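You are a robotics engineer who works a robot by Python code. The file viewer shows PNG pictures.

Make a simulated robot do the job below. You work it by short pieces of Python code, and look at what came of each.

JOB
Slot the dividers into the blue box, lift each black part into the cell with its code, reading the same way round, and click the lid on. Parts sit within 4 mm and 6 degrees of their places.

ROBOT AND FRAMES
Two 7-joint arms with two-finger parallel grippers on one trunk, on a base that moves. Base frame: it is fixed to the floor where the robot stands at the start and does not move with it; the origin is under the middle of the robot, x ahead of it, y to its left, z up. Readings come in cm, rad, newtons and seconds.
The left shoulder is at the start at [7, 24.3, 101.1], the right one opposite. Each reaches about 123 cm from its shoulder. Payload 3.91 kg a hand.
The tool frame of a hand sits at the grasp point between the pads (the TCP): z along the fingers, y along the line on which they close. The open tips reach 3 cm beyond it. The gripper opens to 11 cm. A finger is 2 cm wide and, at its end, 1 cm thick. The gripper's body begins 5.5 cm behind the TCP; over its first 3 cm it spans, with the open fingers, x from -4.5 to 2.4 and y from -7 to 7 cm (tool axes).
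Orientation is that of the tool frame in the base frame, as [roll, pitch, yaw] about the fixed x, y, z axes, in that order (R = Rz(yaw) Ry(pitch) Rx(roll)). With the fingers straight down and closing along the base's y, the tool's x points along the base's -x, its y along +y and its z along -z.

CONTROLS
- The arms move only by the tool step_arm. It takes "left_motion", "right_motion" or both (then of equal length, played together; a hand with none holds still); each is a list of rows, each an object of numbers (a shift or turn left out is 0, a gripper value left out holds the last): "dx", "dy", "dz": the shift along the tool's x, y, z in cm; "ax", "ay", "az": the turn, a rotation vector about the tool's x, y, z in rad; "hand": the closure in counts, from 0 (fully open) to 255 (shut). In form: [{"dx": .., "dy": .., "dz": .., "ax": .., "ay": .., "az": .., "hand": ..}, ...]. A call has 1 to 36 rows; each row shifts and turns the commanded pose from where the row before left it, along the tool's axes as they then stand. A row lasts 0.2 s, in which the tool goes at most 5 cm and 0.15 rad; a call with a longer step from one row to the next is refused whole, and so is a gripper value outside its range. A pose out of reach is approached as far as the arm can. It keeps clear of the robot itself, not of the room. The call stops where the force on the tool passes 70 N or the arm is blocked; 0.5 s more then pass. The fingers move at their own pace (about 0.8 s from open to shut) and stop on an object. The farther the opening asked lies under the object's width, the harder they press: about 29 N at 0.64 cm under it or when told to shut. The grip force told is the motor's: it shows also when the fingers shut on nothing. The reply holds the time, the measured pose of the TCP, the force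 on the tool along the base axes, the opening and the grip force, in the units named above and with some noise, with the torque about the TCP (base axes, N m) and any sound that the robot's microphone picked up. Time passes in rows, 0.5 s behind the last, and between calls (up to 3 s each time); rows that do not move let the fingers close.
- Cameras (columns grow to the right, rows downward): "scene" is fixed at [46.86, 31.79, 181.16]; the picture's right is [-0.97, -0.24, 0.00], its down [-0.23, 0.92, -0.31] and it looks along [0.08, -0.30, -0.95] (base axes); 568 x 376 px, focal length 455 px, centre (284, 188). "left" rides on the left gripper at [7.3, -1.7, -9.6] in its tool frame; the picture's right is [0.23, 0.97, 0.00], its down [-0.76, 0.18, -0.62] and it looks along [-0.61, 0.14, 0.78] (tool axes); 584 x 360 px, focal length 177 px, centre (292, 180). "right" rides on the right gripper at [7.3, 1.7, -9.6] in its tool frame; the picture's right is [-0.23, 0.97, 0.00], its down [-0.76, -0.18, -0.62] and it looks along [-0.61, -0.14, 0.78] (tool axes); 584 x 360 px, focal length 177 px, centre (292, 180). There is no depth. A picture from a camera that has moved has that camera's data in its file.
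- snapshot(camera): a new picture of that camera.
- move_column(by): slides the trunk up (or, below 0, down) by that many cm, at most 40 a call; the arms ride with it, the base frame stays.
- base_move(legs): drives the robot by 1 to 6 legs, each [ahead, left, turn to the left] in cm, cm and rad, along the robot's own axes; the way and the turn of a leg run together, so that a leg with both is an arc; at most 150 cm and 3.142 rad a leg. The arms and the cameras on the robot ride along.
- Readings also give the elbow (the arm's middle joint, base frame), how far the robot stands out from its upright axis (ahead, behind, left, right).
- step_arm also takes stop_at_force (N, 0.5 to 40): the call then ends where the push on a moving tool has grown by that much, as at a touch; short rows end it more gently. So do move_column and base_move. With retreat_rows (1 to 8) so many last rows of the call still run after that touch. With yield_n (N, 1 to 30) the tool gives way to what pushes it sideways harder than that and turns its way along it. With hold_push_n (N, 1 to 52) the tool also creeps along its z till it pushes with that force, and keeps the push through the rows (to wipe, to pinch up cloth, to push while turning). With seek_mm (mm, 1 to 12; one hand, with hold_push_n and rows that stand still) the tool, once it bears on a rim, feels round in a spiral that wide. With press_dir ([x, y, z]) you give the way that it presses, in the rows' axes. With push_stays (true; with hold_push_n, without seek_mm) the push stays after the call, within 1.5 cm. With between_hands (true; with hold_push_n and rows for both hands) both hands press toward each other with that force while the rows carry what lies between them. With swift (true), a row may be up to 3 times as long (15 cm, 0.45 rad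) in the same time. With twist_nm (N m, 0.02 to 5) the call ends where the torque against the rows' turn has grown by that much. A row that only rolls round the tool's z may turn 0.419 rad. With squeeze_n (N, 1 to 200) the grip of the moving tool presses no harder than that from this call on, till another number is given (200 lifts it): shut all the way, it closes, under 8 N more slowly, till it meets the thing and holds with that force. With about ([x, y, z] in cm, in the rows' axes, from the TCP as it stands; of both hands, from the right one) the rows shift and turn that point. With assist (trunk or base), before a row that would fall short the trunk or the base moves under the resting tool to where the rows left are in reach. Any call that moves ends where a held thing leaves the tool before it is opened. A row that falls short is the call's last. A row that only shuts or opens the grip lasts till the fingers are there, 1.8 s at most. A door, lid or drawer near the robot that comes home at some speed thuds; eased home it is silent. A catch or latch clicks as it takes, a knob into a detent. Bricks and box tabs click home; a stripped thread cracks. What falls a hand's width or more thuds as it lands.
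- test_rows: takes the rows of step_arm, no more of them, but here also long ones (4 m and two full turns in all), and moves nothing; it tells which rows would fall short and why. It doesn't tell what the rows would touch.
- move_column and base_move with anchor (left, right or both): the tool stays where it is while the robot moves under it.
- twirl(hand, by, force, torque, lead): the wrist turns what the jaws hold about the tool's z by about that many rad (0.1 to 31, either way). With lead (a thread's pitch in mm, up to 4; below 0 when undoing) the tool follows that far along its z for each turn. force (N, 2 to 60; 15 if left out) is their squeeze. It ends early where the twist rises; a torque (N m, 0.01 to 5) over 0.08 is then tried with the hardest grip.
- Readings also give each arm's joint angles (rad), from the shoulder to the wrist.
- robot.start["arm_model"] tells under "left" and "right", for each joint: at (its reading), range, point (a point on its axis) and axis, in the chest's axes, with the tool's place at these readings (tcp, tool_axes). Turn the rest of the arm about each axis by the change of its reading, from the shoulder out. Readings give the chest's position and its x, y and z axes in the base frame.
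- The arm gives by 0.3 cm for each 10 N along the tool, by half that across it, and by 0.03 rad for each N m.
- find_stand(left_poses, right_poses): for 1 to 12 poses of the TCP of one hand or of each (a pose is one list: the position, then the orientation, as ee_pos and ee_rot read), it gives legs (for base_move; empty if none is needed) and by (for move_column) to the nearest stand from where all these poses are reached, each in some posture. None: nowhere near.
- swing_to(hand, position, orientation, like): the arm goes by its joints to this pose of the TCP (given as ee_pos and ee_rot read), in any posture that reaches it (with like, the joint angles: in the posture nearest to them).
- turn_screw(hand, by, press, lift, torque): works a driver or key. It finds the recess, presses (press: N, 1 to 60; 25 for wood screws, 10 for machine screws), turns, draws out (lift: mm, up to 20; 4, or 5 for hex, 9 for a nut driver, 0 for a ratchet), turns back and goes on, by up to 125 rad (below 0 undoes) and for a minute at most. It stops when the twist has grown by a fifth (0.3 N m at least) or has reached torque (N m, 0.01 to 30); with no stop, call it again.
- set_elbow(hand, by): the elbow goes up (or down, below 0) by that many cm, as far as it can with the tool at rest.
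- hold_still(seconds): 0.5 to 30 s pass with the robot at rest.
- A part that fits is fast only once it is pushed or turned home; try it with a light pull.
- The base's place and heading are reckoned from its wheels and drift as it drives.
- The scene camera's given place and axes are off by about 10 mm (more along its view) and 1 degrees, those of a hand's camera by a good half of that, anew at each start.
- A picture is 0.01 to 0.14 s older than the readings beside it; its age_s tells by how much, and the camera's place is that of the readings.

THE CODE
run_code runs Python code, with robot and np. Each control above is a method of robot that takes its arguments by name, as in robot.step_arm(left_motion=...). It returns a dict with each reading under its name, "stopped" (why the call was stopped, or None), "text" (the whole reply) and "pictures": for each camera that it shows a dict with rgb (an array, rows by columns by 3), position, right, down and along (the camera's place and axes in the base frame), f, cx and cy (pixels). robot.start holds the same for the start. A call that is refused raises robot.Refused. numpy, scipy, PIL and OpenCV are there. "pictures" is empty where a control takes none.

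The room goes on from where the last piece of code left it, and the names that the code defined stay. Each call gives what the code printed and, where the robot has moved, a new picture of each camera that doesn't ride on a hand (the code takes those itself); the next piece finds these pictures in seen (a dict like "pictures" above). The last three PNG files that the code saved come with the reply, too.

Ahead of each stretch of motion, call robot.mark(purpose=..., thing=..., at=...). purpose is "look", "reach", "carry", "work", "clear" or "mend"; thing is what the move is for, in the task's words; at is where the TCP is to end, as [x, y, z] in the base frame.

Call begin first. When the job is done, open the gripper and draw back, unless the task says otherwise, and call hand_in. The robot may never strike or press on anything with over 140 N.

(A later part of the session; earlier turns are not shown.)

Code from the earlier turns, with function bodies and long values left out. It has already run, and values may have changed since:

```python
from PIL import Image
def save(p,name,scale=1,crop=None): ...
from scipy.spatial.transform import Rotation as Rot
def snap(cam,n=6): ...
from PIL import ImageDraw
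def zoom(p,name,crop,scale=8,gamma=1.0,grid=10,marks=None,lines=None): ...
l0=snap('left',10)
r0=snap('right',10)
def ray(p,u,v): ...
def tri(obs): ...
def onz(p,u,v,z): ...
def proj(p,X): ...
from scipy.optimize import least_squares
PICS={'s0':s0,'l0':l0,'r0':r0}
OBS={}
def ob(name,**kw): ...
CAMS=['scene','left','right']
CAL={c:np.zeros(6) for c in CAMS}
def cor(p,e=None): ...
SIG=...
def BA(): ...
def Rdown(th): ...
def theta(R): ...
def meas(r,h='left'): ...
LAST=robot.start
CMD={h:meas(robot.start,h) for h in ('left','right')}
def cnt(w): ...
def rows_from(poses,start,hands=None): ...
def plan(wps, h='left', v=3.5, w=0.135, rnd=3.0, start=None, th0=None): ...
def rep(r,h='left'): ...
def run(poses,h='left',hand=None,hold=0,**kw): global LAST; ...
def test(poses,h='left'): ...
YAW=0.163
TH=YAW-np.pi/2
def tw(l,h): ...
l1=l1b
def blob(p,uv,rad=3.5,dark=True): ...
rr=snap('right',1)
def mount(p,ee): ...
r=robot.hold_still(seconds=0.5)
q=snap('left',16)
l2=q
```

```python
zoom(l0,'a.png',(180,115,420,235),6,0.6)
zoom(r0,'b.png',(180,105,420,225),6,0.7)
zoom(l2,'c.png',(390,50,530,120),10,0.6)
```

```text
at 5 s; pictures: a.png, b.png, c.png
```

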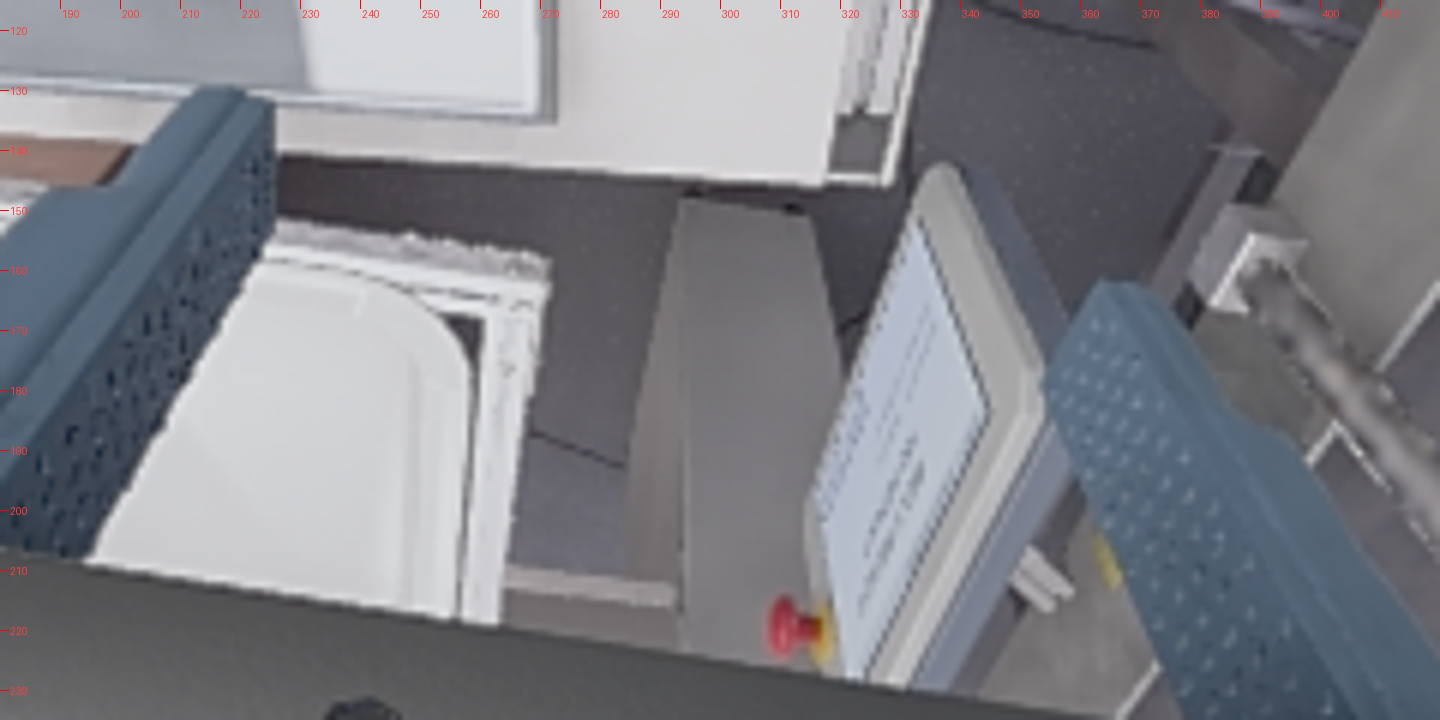

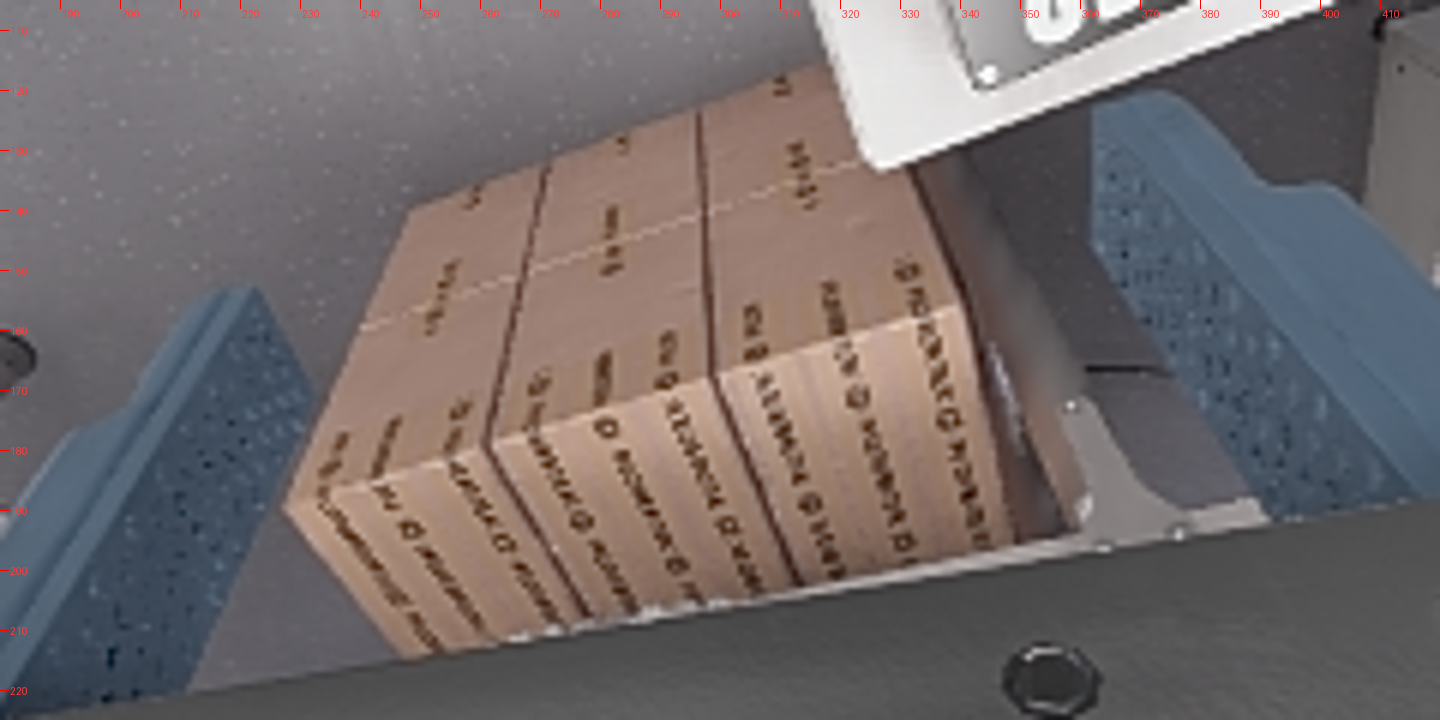

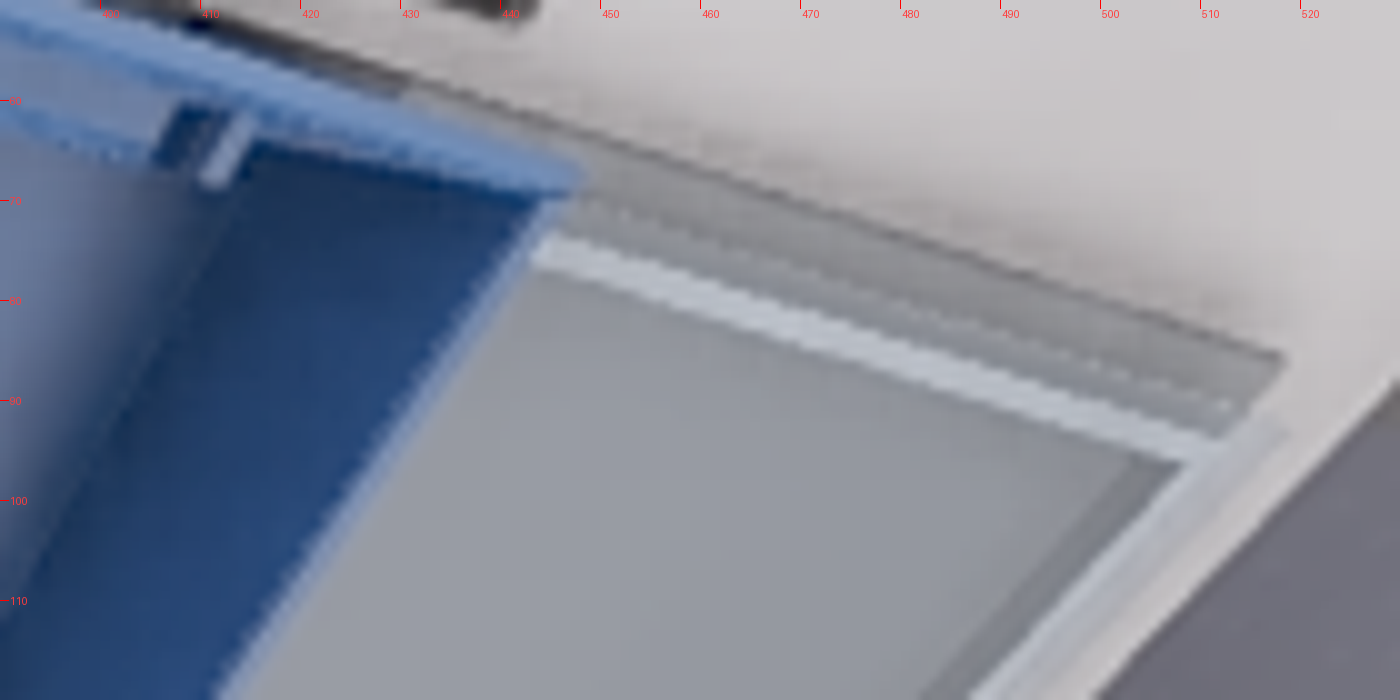

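```python
ob('h1',l2=blob(l2,(429.7,26.8),6))
ob('boxN1',l2=(328.7,28.2));ob('boxF1',l2=(449,67))
ob('L1n1',l2=(265,116.3));ob('L2n1',l2=(235.7,109.6));ob('L2n3',l2=(233.6,167.4))
ob('L1e1',l2=(277.8,19.5),l1=(233.3,37.9),s0=(265,341.7))
ob('L2e1',l2=(238.9,7.4),l1=(206.8,18.2),s0=(282.5,342.8))
ob('L2e3',l2=(232.1,207.9),l1=(166.8,167.2),s0=(289,212.1))
ob('L1e3',l1=(184.8,175.2),s0=(273.2,211.6))
ob('S2e1',l2=(198.3,5.0),l1=(175.2,2.5),s0=(300.2,340.3))
ob('S2e3',l2=(206.3,126.1),l1=(159.9,90.3),s0=(302.3,282.1))
ob('S1e1',l2=(207.6,145.6),l1=(156.4,105.8))
ob('S1e3',l2=(211.6,201.8),l1=(147.7,156.4),s0=(305,215.7))
ob('lidF1',l2=(512.5,95.6));ob('lidF3',l2=(392,225))
ob('plF1',l2=(518.7,85.7),l1=(383,140.7),l0=(272.8,135.6))
ob('plN3',l2=(207,196.6),l1=(145,152.2),s0=(312.7,212.5))
ob('tA1',l2=blob(l2,(357.8,87.2),3),l1=blob(l1,(285.3,105.7),2.2),l0=blob(l0,(248.8,35.7),1.8))
ob('tA2',l2=blob(l2,(331.8,148.7),2.5),l1=blob(l1,(262,143.6),1.8),l0=blob(l0,(201,31.3),1.8))
print(OBS['tA1'],OBS['tA2'])
ZG=[['A2a','A2b','A2c','A2d','A1a','A1b','A1c','A1d','A3c','A3d'],['lidF3','lidN3','lidN1','lidF1'],['boxF3','boxF1','boxN1','boxN3'],['h1','h2','h3'],['L1n1','L1n3','L2n1','L2n3','L1e1','L2e1','L1e3','L2e3'],['S2e1','S2e3','S1e1','S1e3'],['tab','tabN'],['plF1','plN3'],['tA1','tA2']]
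FING={'left':[((1,-5.5),(225.8,132)),((-1,-5.5),(226,154)),((1,5.5),(363.3,161.5)),((-1,5.5),(353.5,179.5)),((1,-1.185),(282.8,144.2)),((1,1.185),(314,151)),((-1,1.185),(307.3,170))],
'right':[((1,-5.5),(222.3,152.5)),((-1,-5.5),(232.7,171)),((1,5.5),(361.7,122.8)),((-1,5.5),(361.7,145))]}
def nomcam(h,ee=(np.zeros(3),np.eye(3))):
    s=1 if h=='left' else -1
    rt=np.array([0.228*s,0.9737,0]);al=np.array([-0.6065,0.142*s,0.7823]);rt/=np.linalg.norm(rt);al-=rt*(al@rt);al/=np.linalg.norm(al);dn=np.cross(al,rt)
    p,R=ee
    return dict(position=p+R@np.array([7.3,-1.7*s,-9.6]),right=R@rt,down=R@dn,along=R@al,f=177.4,cx=292.,cy=180.,cam=h)
from scipy.sparse import lil_matrix
CC={}
def BA(mode='tcp',sp=0.06,sr=0.0015,show=True):
    names=[n for n in OBS if len(OBS[n])>1 or any(n in g for g in ZG)]
    hk=[k for k in PICS if PICS[k]['cam']!='scene']
    B={k:({kk:vv for kk,vv in p.items() if kk!='rgb'} if (p['cam']=='scene' or mode=='cam') else nomcam(p['cam'],p['ee'])) for k,p in PICS.items()}
    X0=[tri([(B[k],*uv) for k,uv in OBS[n].items()])[0] if len(OBS[n])>1 else onz(B[list(OBS[n])[0]],*list(OBS[n].values())[0],85) for n in names]
    idx={k:[i for i,n in enumerate(names) if k in OBS[n]] for k in PICS}
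    uv={k:np.array([OBS[names[i]][k] for i in idx[k]]) for k in PICS}
    zg=[[names.index(n) for n in g if n in names] for g in ZG]
    o=21+6*len(hk)
    def cams(x):
        E={c:x[6*i:6*i+6] for i,c in enumerate(CAMS)}
        return E,{k:cor(B[k],E[B[k]['cam']]+(x[21+6*hk.index(k):27+6*hk.index(k)] if k in hk else 0)) for k in PICS}
    def res(x):
        E,C=cams(x);X=x[o:].reshape(-1,3)
        r=[E[c]/SIG[c] for c in CAMS]+[x[18:21]/[.1,.1,.1],x[21:o]/np.tile([sp]*3+[sr]*3,len(hk))]
        for k in PICS:
            if idx[k]: r.append(((proj(C[k],X[idx[k]])-uv[k])/0.3).ravel())
        for g in zg: r.append((X[g,2]-X[g,2].mean())/0.02)
        for h,l in FING.items():
            Q=np.array([[a[0]*(1+x[18]),a[1]+np.sign(a[1])*x[19],3+x[20]] for a,b in l])
            r.append(((proj(cor(nomcam(h),E[h]),Q)-np.array([b for a,b in l]))/0.5).ravel())
        return np.concatenate(r)
    s=least_squares(res,np.r_[np.zeros(o),np.ravel(X0)],loss='soft_l1',x_scale='jac')
    E,C=cams(s.x);CAL.update(E)
    for k in C: CC[k]=dict(C[k],rgb=PICS[k]['rgb'])
    P=dict(zip(names,s.x[o:].reshape(-1,3)))
    print(mode,'cost',s.cost,CAL,s.x[18:21]);print(dict(zip(hk,s.x[21:o].reshape(-1,6))))
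    global BC,EU,EV,YAW
    BC=np.mean([P[n] for n in ZG[2]],0);EV=P['boxF1']+P['boxN1']-P['boxF3']-P['boxN3'];EV[2]=0;EV/=np.linalg.norm(EV);EU=np.array([EV[1],-EV[0],0]);YAW=np.arctan2(EU[1],EU[0])
    print('box',BC,YAW)
    if show:
        for n in names: print(n,uvz(P[n]).round(2),{k:(proj(C[k],P[n])-u).round(1).tolist() for k,u in OBS[n].items() if np.linalg.norm(proj(C[k],P[n])-u)>.55})
    return P
def uvz(X): X=np.asarray(X);return np.stack([(X-BC)@EU,(X-BC)@EV,X[...,2]],-1)
def W3(u,v,z): X=BC+EU*u+EV*v;X[2]=z;return X
P=BA('cam',show=False)
P=BA('tcp')
```

```text
{'l2': (np.float64(357.70685218735116), np.float64(87.82382099091902)), 'l1': (np.float64(286.0814862776223), np.float64(105.21799156188646)), 'l0': (np.float64(247.2054934864869), np.float64(35.36780036194493))} {'l2': (np.float64(331.90119438852236), np.float64(148.89926474683895)), 'l1': (np.float64(262.3834801061008), np.float64(143.26125198938993)), 'l0': (np.float64(199.9211405186063), np.float64(31.391511433737964))}
cam cost 47.73318155231215 {'scene': array([-0.0905, -0.7261, -1.4249,  0.0004, -0.0023,  0.026 ]), 'left': array([-0.3801, -0.2106, -0.0756, -0.0026,  0.0053, -0.0046]), 'right': array([-0.0082,  0.549 ,  0.0346,  0.0008,  0.0059, -0.0016])} [-0.0373  0.101   0.0177]
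{'l0': array([-0.0329, -0.0388,  0.0228,  0.0002,  0.0007, -0.0002]), 'r0': array([-0.0216, -0.0081, -0.02  ,  0.0002,  0.    , -0.0003]), 'l1': array([ 0.0674, -0.0635, -0.0258, -0.0004,  0.0005,  0.0012]), 'l2': array([ 0.0191,  0.0548, -0.0089,  0.0003, -0.0004, -0.0014])}
box [64.2974 21.9385 87.6916] 0.1679536063164256
tcp cost 48.62373068375819 {'scene': array([-0.1859, -0.6054, -1.4387,  0.0015,  0.001 ,  0.0253]), 'left': array([-0.3473, -0.1887, -0.0797, -0.0013,  0.0031, -0.0047]), 'right': array([ 0.0357,  0.5464,  0.06  ,  0.0012,  0.0036, -0.0034])} [-0.0375  0.0985  0.0168]
{'l0': array([-0.019 ,  0.0017, -0.0127, -0.0004, -0.0001, -0.0004]), 'r0': array([-0.0198, -0.0194, -0.0055,  0.0003,  0.    , -0.0005]), 'l1': array([ 0.0164, -0.1175,  0.0523, -0.0004, -0.0005,  0.0018]), 'l2': array([ 0.0274,  0.0409, -0.0723,  0.001 ,  0.0016, -0.0014])}
box [64.0257 21.9132 87.8866] 0.16770031906717772
A2a [ 18.88 -28.45  86.17] {}
A2b [ 14.62 -28.7   86.17] {}
A2c [ 18.48 -21.54  86.16] {}
A2d [ 14.22 -21.75  86.17] {}
A1a [  8.6  -26.04  86.17] {}
A1b [  2.01 -28.22  86.17] {}
A1c [  7.27 -21.99  86.17] {}
A1d [  0.67 -24.13  86.17] {}
lidF3 [ 19.53 -13.42  83.73] {'l0': [0.0, 0.7]}
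lidN3 [  8.36 -13.4   83.72] {'l0': [-1.5, -0.3]}
lidN1 [ 8.3  13.46 83.73] {'l0': [-0.6, -0.1]}
boxF3 [  6.01 -13.97  87.89] {}
boxF1 [ 6.08 13.93 87.89] {}
h1 [ 5.96 17.13 81.36] {}
h2 [-3.43 17.12 81.36] {}
tab [ 22.78 -32.99  82.12] {}
h3 [ 5.98 25.12 81.36] {}
boxN1 [-6.08 13.96 87.89] {'s0': [-0.6, -0.2]}
boxN3 [ -6.01 -13.93  87.89] {}
tabN [-21.16 -32.84  82.12] {}
lidF1 [19.36 13.47 83.73] {'l0': [-0.8, 0.2]}
L1n1 [-10.53   4.32  85.3 ] {}
L1n3 [-10.55  -4.54  85.3 ] {}
L2n1 [-14.13   4.3   85.3 ] {}
L2n3 [-14.15  -4.55  85.3 ] {}
A3c [ -9.14 -20.31  86.17] {}
A3d [-13.4  -20.24  86.17] {}
L1e1 [-10.61  13.63  85.3 ] {}
L2e1 [-14.19  13.62  85.3 ] {}
L2e3 [-14.13 -13.81  85.3 ] {}
L1e3 [-10.57 -13.77  85.3 ] {}
S2e1 [-17.76  12.94  85.36] {}
S2e3 [-17.73   1.33  85.36] {}
S1e1 [-17.79  -1.55  85.36] {}
S1e3 [-17.74 -13.05  85.35] {}
plF1 [20.3  14.61 82.68] {}
plN3 [-19.54 -14.74  82.69] {'l1': [0.0, -0.5]}
tA1 [ 0.11  9.76 83.37] {}
tA2 [ 0.11  0.97 83.37] {}
at 5 s; pictures: none, as the robot has not moved
```

```python
from scipy.ndimage import map_coordinates
def samp(p,X):
    uv=proj(p,X)
    return np.stack([map_coordinates(np.asarray(p['rgb'],float)[...,c],[uv[...,1]-.5,uv[...,0]-.5],order=3,cval=0) for c in range(3)],-1)
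def G(U,V,Z):
    U,V,Z=np.broadcast_arrays(U,V,Z);X=BC+U[...,None]*EU+V[...,None]*EV;X[...,2]=Z;return X
def rect(p,z,ur,vr,s=40,gamma=.6,step=1):
    # picture: columns = -v, rows = -u (as the robot sees it)
    V,U=np.meshgrid(vr[1]-(np.arange(int((vr[1]-vr[0])*s))+.5)/s,ur[1]-(np.arange(int((ur[1]-ur[0])*s))+.5)/s)
    a=np.clip(samp(p,G(U,V,z))/255,0,1)**gamma*255
    im=Image.fromarray(a.astype(np.uint8));d=ImageDraw.Draw(im)
    for u in np.arange(np.ceil(ur[0]),ur[1],step):
        d.text((1,(ur[1]-u)*s-5),'%g'%u,fill=(255,0,0))
        for v in np.arange(np.ceil(vr[0]),vr[1],step):
            X,Y=(vr[1]-v)*s,(ur[1]-u)*s;d.ellipse([X-1,Y-1,X+1,Y+1],fill=(255,0,0))
    for v in np.arange(np.ceil(vr[0]),vr[1],step): d.text(((vr[1]-v)*s-5,1),'%g'%v,fill=(255,0,0))
    return im
def cat(ims,name,vert=False):
    w=[i.width for i in ims];h=[i.height for i in ims]
    o=Image.new('RGB',(max(w),sum(h)+4*len(h)) if vert else (sum(w)+4*len(w),max(h)));t=0
    for i in ims:
        o.paste(i,(0,t) if vert else (t,0));t+=(i.height if vert else i.width)+4
    o.save(name)
cat([rect(CC[k],87.89,(-7,7),(12,15),80) for k in ['s0','l0','l1','l2']]+[rect(CC[k],87.89,(-7,7),(-15,-12),80) for k in ['s0','l0','l1']],'a.png')
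cat([rect(CC[k],85.6,(-7,7),(-15,15),40) for k in ['s0','l1','l2']],'b.png',True)
import matplotlib; matplotlib.use('Agg'); import matplotlib.pyplot as plt
```

```text
Traceback (most recent call last):
  File "code16", line 27, in <module>
    import matplotlib; matplotlib.use('Agg'); import matplotlib.pyplot as plt
    ^^^^^^^^^^^^^^^^^
ModuleNotFoundError: No module named 'matplotlib'
at 5 s; pictures: a.png, b.png
```

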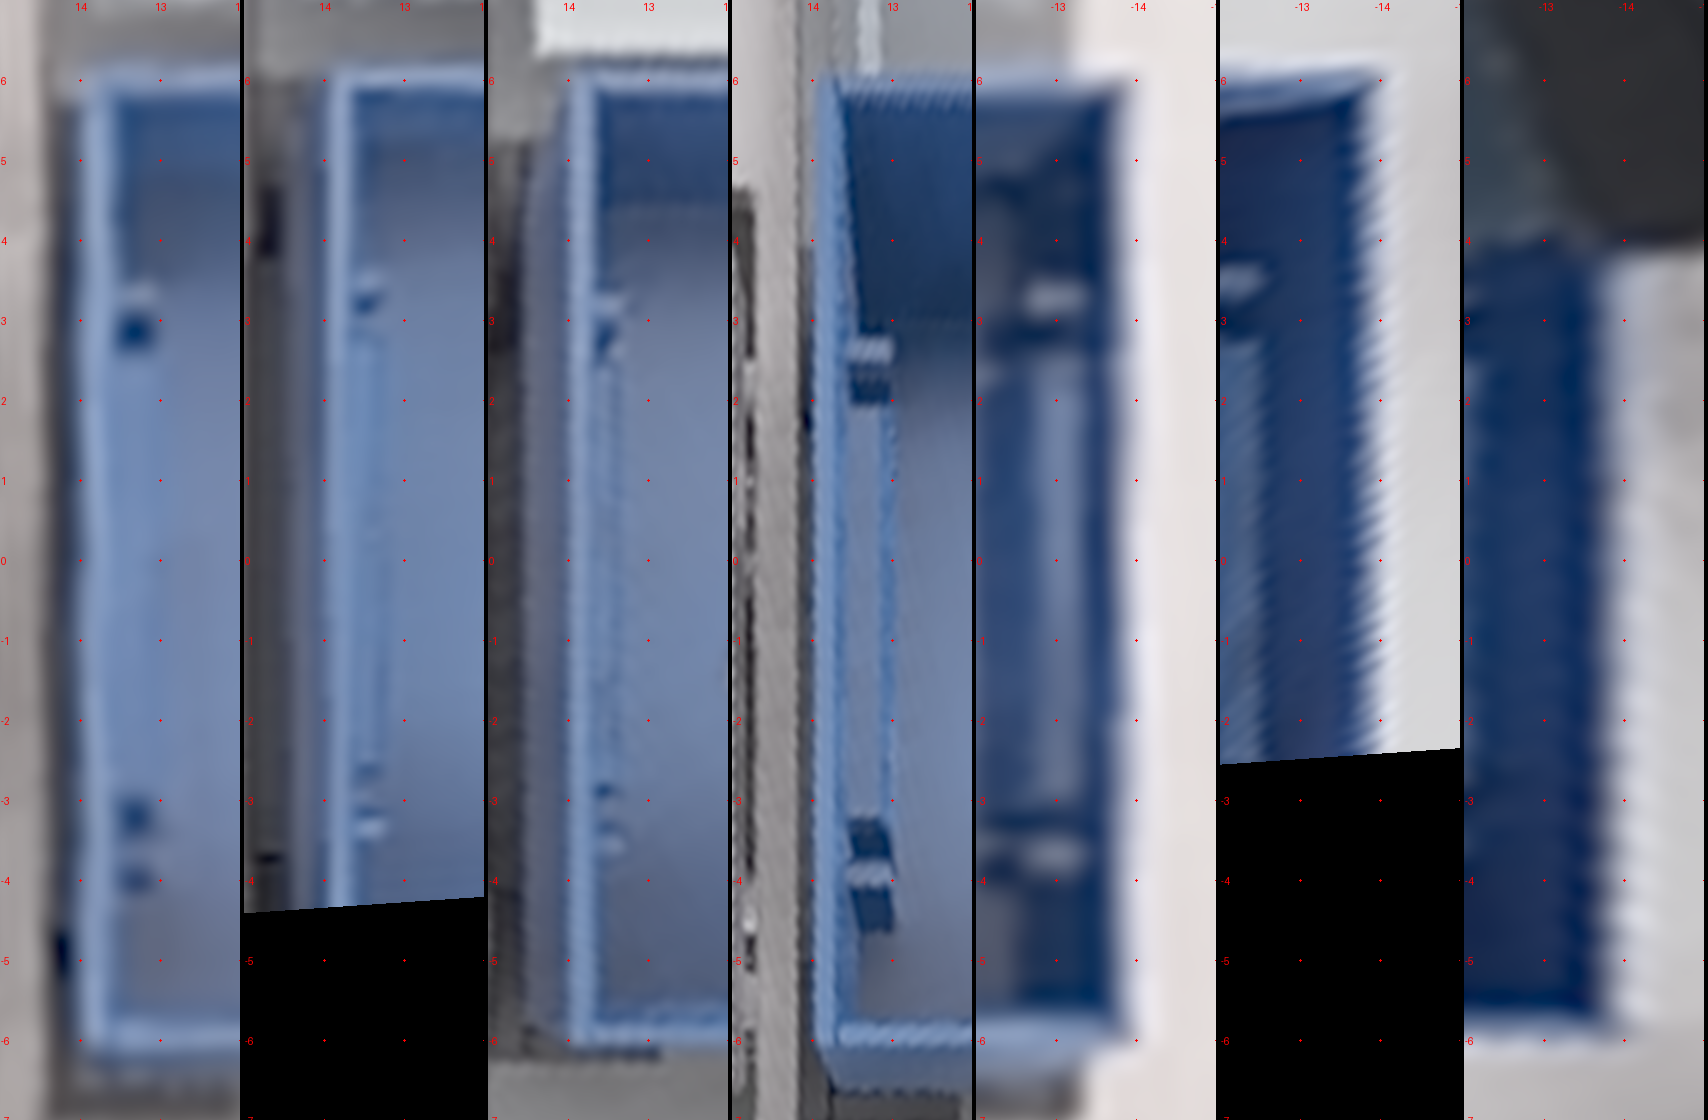

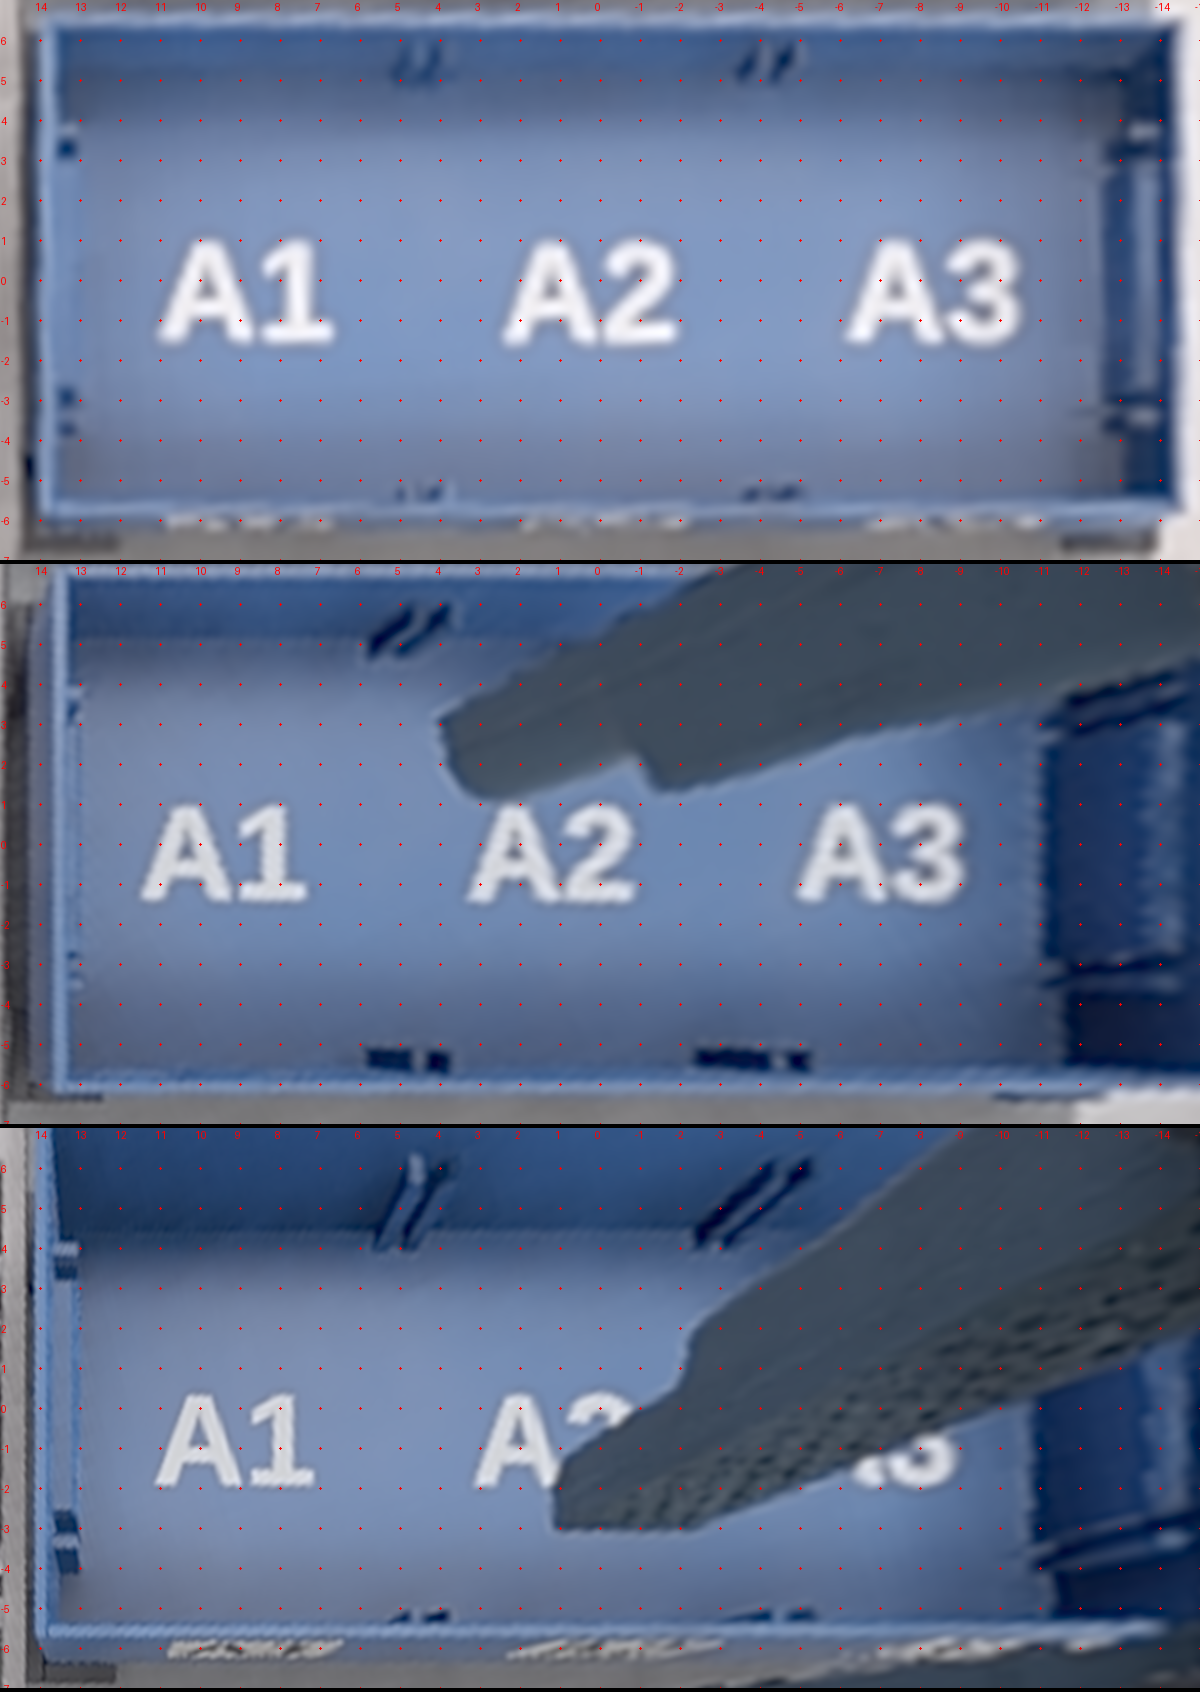

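```python
def side(p,u,vr,zr,s=60,gamma=.6,axis='u'):
    V,Z=np.meshgrid(vr[1]-(np.arange(int((vr[1]-vr[0])*s))+.5)/s,zr[1]-(np.arange(int((zr[1]-zr[0])*s))+.5)/s)
    a=np.clip(samp(p,G(u,V,Z) if axis=='u' else G(V,u,Z))/255,0,1)**gamma*255
    im=Image.fromarray(a.astype(np.uint8));d=ImageDraw.Draw(im)
    for z in np.arange(np.ceil(zr[0]),zr[1]):
        d.text((1,(zr[1]-z)*s-5),'%g'%z,fill=(255,0,0))
        for v in np.arange(np.ceil(vr[0]),vr[1]):
            X,Y=(vr[1]-v)*s,(zr[1]-z)*s;d.ellipse([X-1,Y-1,X+1,Y+1],fill=(255,0,0))
    for v in np.arange(np.ceil(vr[0]),vr[1]): d.text(((vr[1]-v)*s-5,1),'%g'%v,fill=(255,0,0))
    return im
cat([side(CC[k],u,(-15,15),(81.5,86.5),55) for k,u in [('l1',-14.0),('l2',-14.0),('l1',-17.55),('l2',-17.55)]]+[side(CC['l2'],5.5,(-15,15),(82,89),55)],'a.png',True)
cat([side(CC[k],-13.4,(-7,7),(82,89),60,.5,'v') for k in ['s0','l0','l1','l2']],'b.png',True)
```

```text
at 5 s; pictures: a.png, b.png
```

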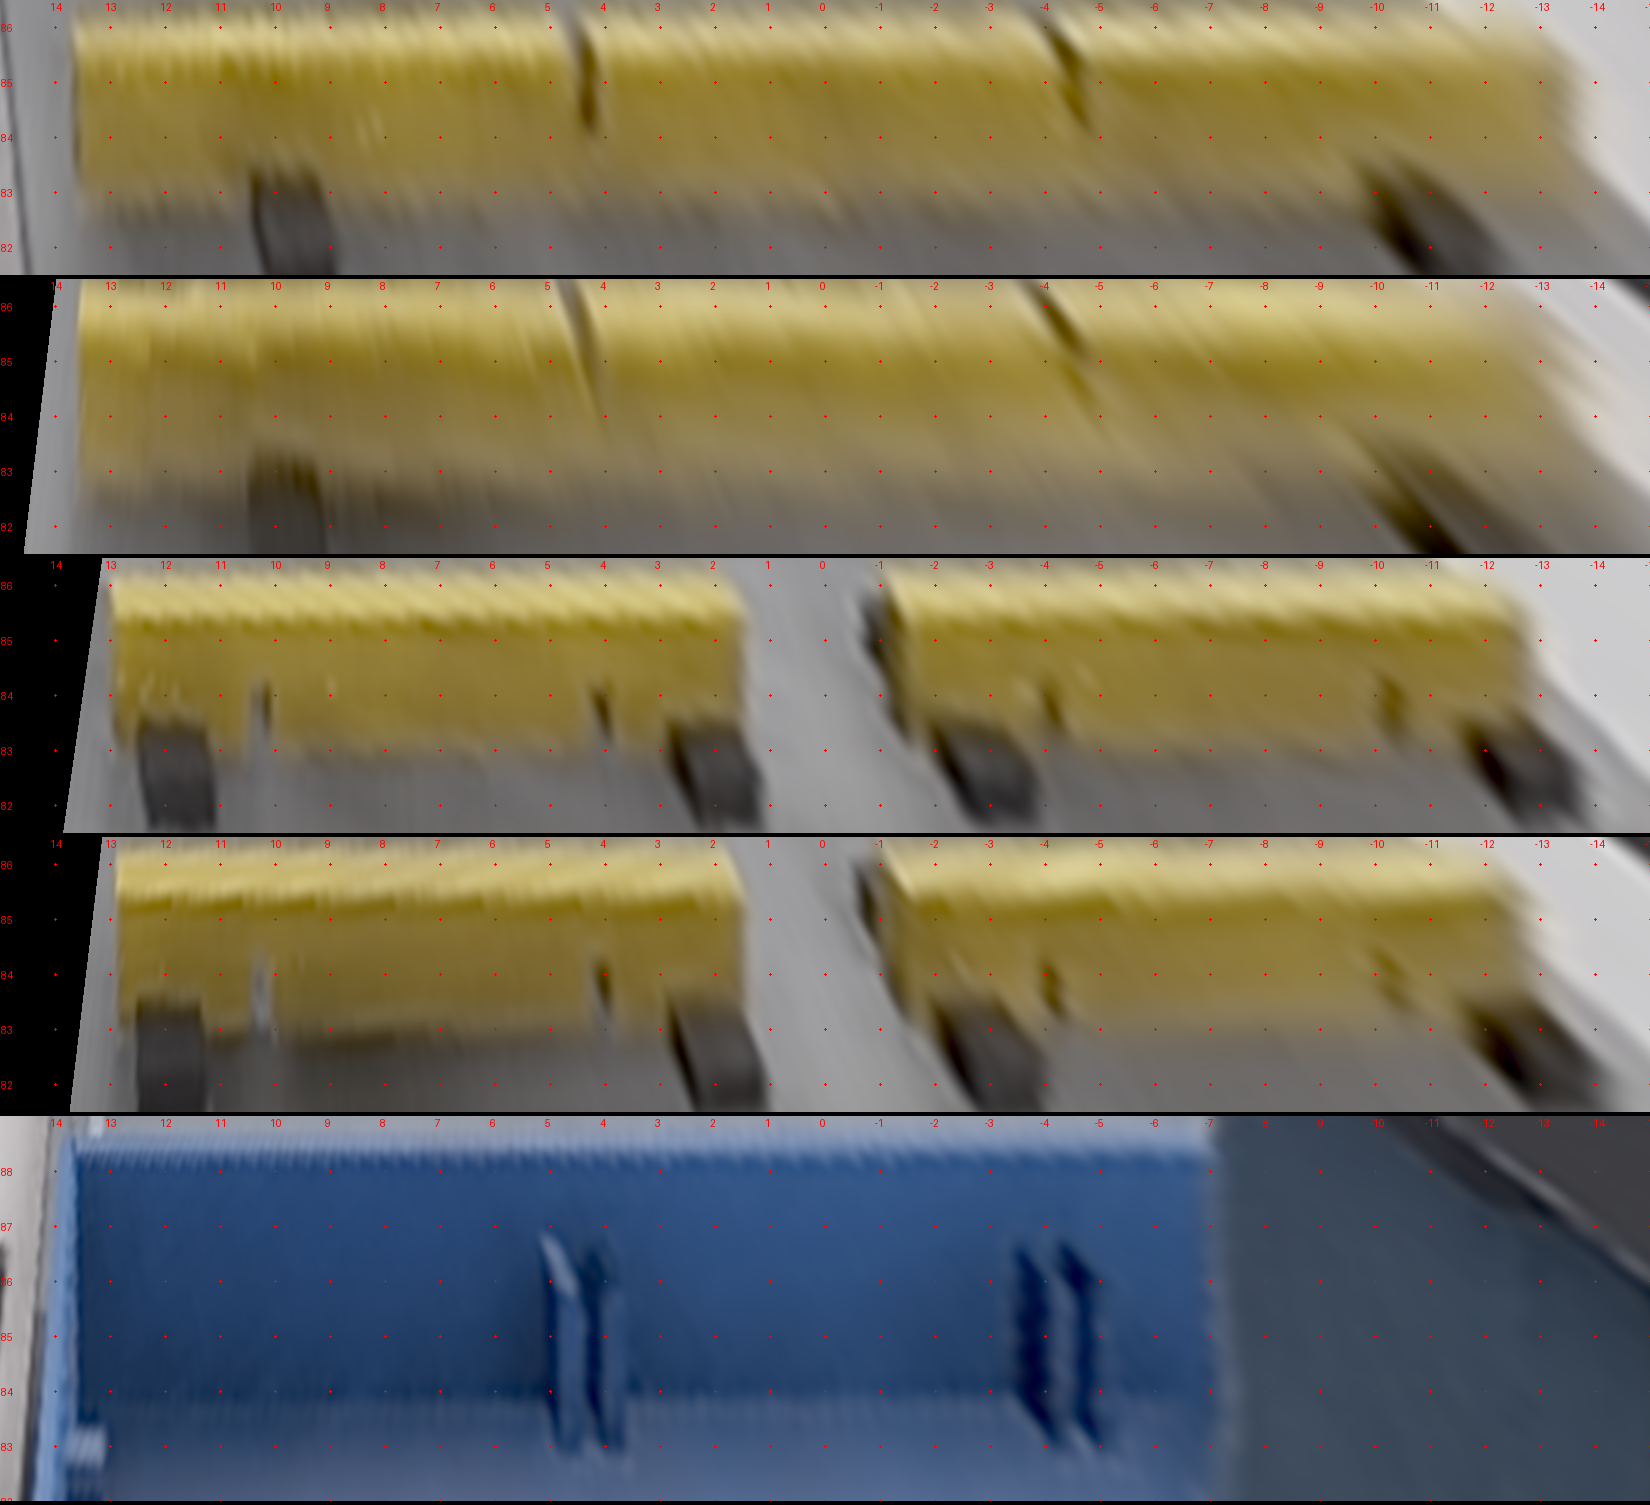

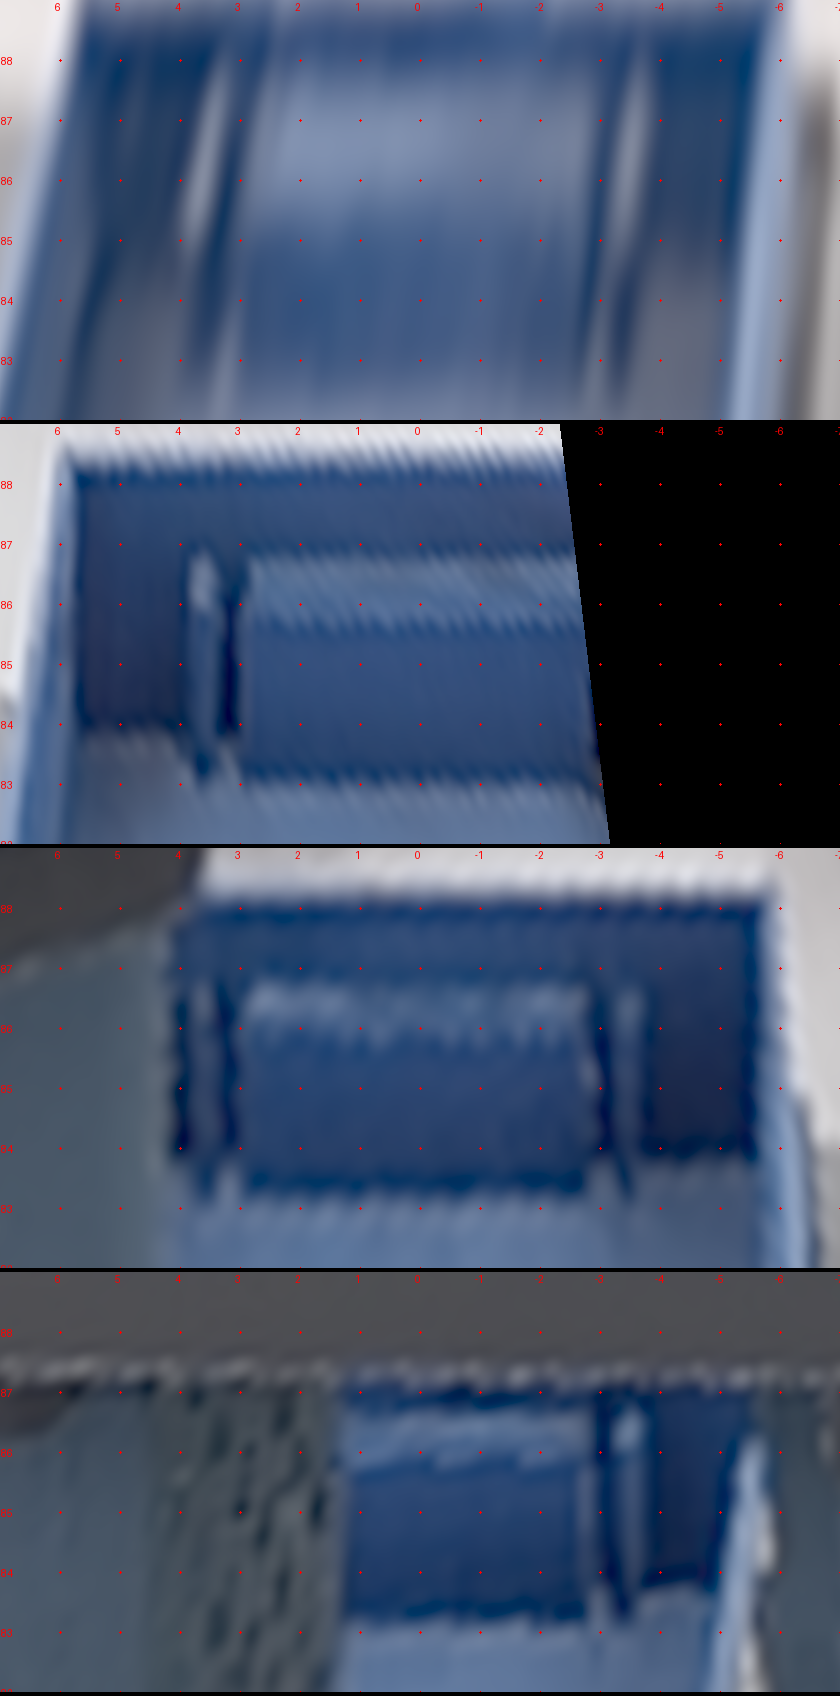

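```python
TH=YAW-np.pi/2
def sync(h='left'): CMD[h]=meas(LAST,h)
def wp(u,v,z,th): return (*W3(u,v,z),th)
def where(h='left'):
    p,R=meas(LAST,h);print('  uvz',uvz(p),'dth %.4f'%(theta(R)-YAW),'tilt u,v %.4f %.4f'%(R[:,2]@EU,R[:,2]@EV))
def shot(k,h='left',n=16):
    p=snap(h,n);p['ee']=meas(LAST,h);ALL[k]=p
    CC[k]=dict(cor(nomcam(h,p['ee'])),rgb=p['rgb'])
    nc=nomcam(h,p['ee'])
    print('  cam-nominal',p['position']-nc['position'],Rot.from_matrix(np.stack([p['right'],p['down'],p['along']],1)@np.stack([nc['right'],nc['down'],nc['along']],0)).as_rotvec())
    return p
ALL=dict(PICS)
robot.mark(purpose='reach',thing='first long divider',at=W3(-10.57,-0.1,86.4).tolist())
sync()
r=run(plan([wp(-10.57,-0.1,92,TH),wp(-10.57,-0.1,89.3,TH)],v=3),hold=1);where()
l3=shot('l3')
zoom(l3,'a.png',(0,0,584,360),2.5,0.7,grid=50)
cat([rect(CC['l3'],85.33,(-19,-6),(-12,11),60)],'b.png')
cat([rect(CC['l3'],87.89,(-7,7),(-12,11),60)],'c.png')
```

```text
t 6.8 stopped None pos [53.53 19.91 89.22] th -1.4006 zaxis [-0.0039  0.0014 -1.    ] F [-0.9, -0.5, 0.1] T [-0.02, -0.01, 0.01] open 2.37 grip 0.0
  joints [1.808, 1.0, -1.648, 2.361, 1.744, -1.569, -0.044] chest [0.9, 0.11, 101.03] cmd [53.6207 20.0503 89.3   ] -1.4031
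   left joints allow a turn about the tool's z of : [2.967, -2.967]
  uvz [-10.6829  -0.2232  89.22  ] dth -1.5683 tilt u,v -0.0036 0.0020
  cam-nominal [ 0.2147  0.0665 -0.1306] [-0.0001  0.0022  0.0012]
at 7 s; pictures: scene, a.png, b.png, c.png
```

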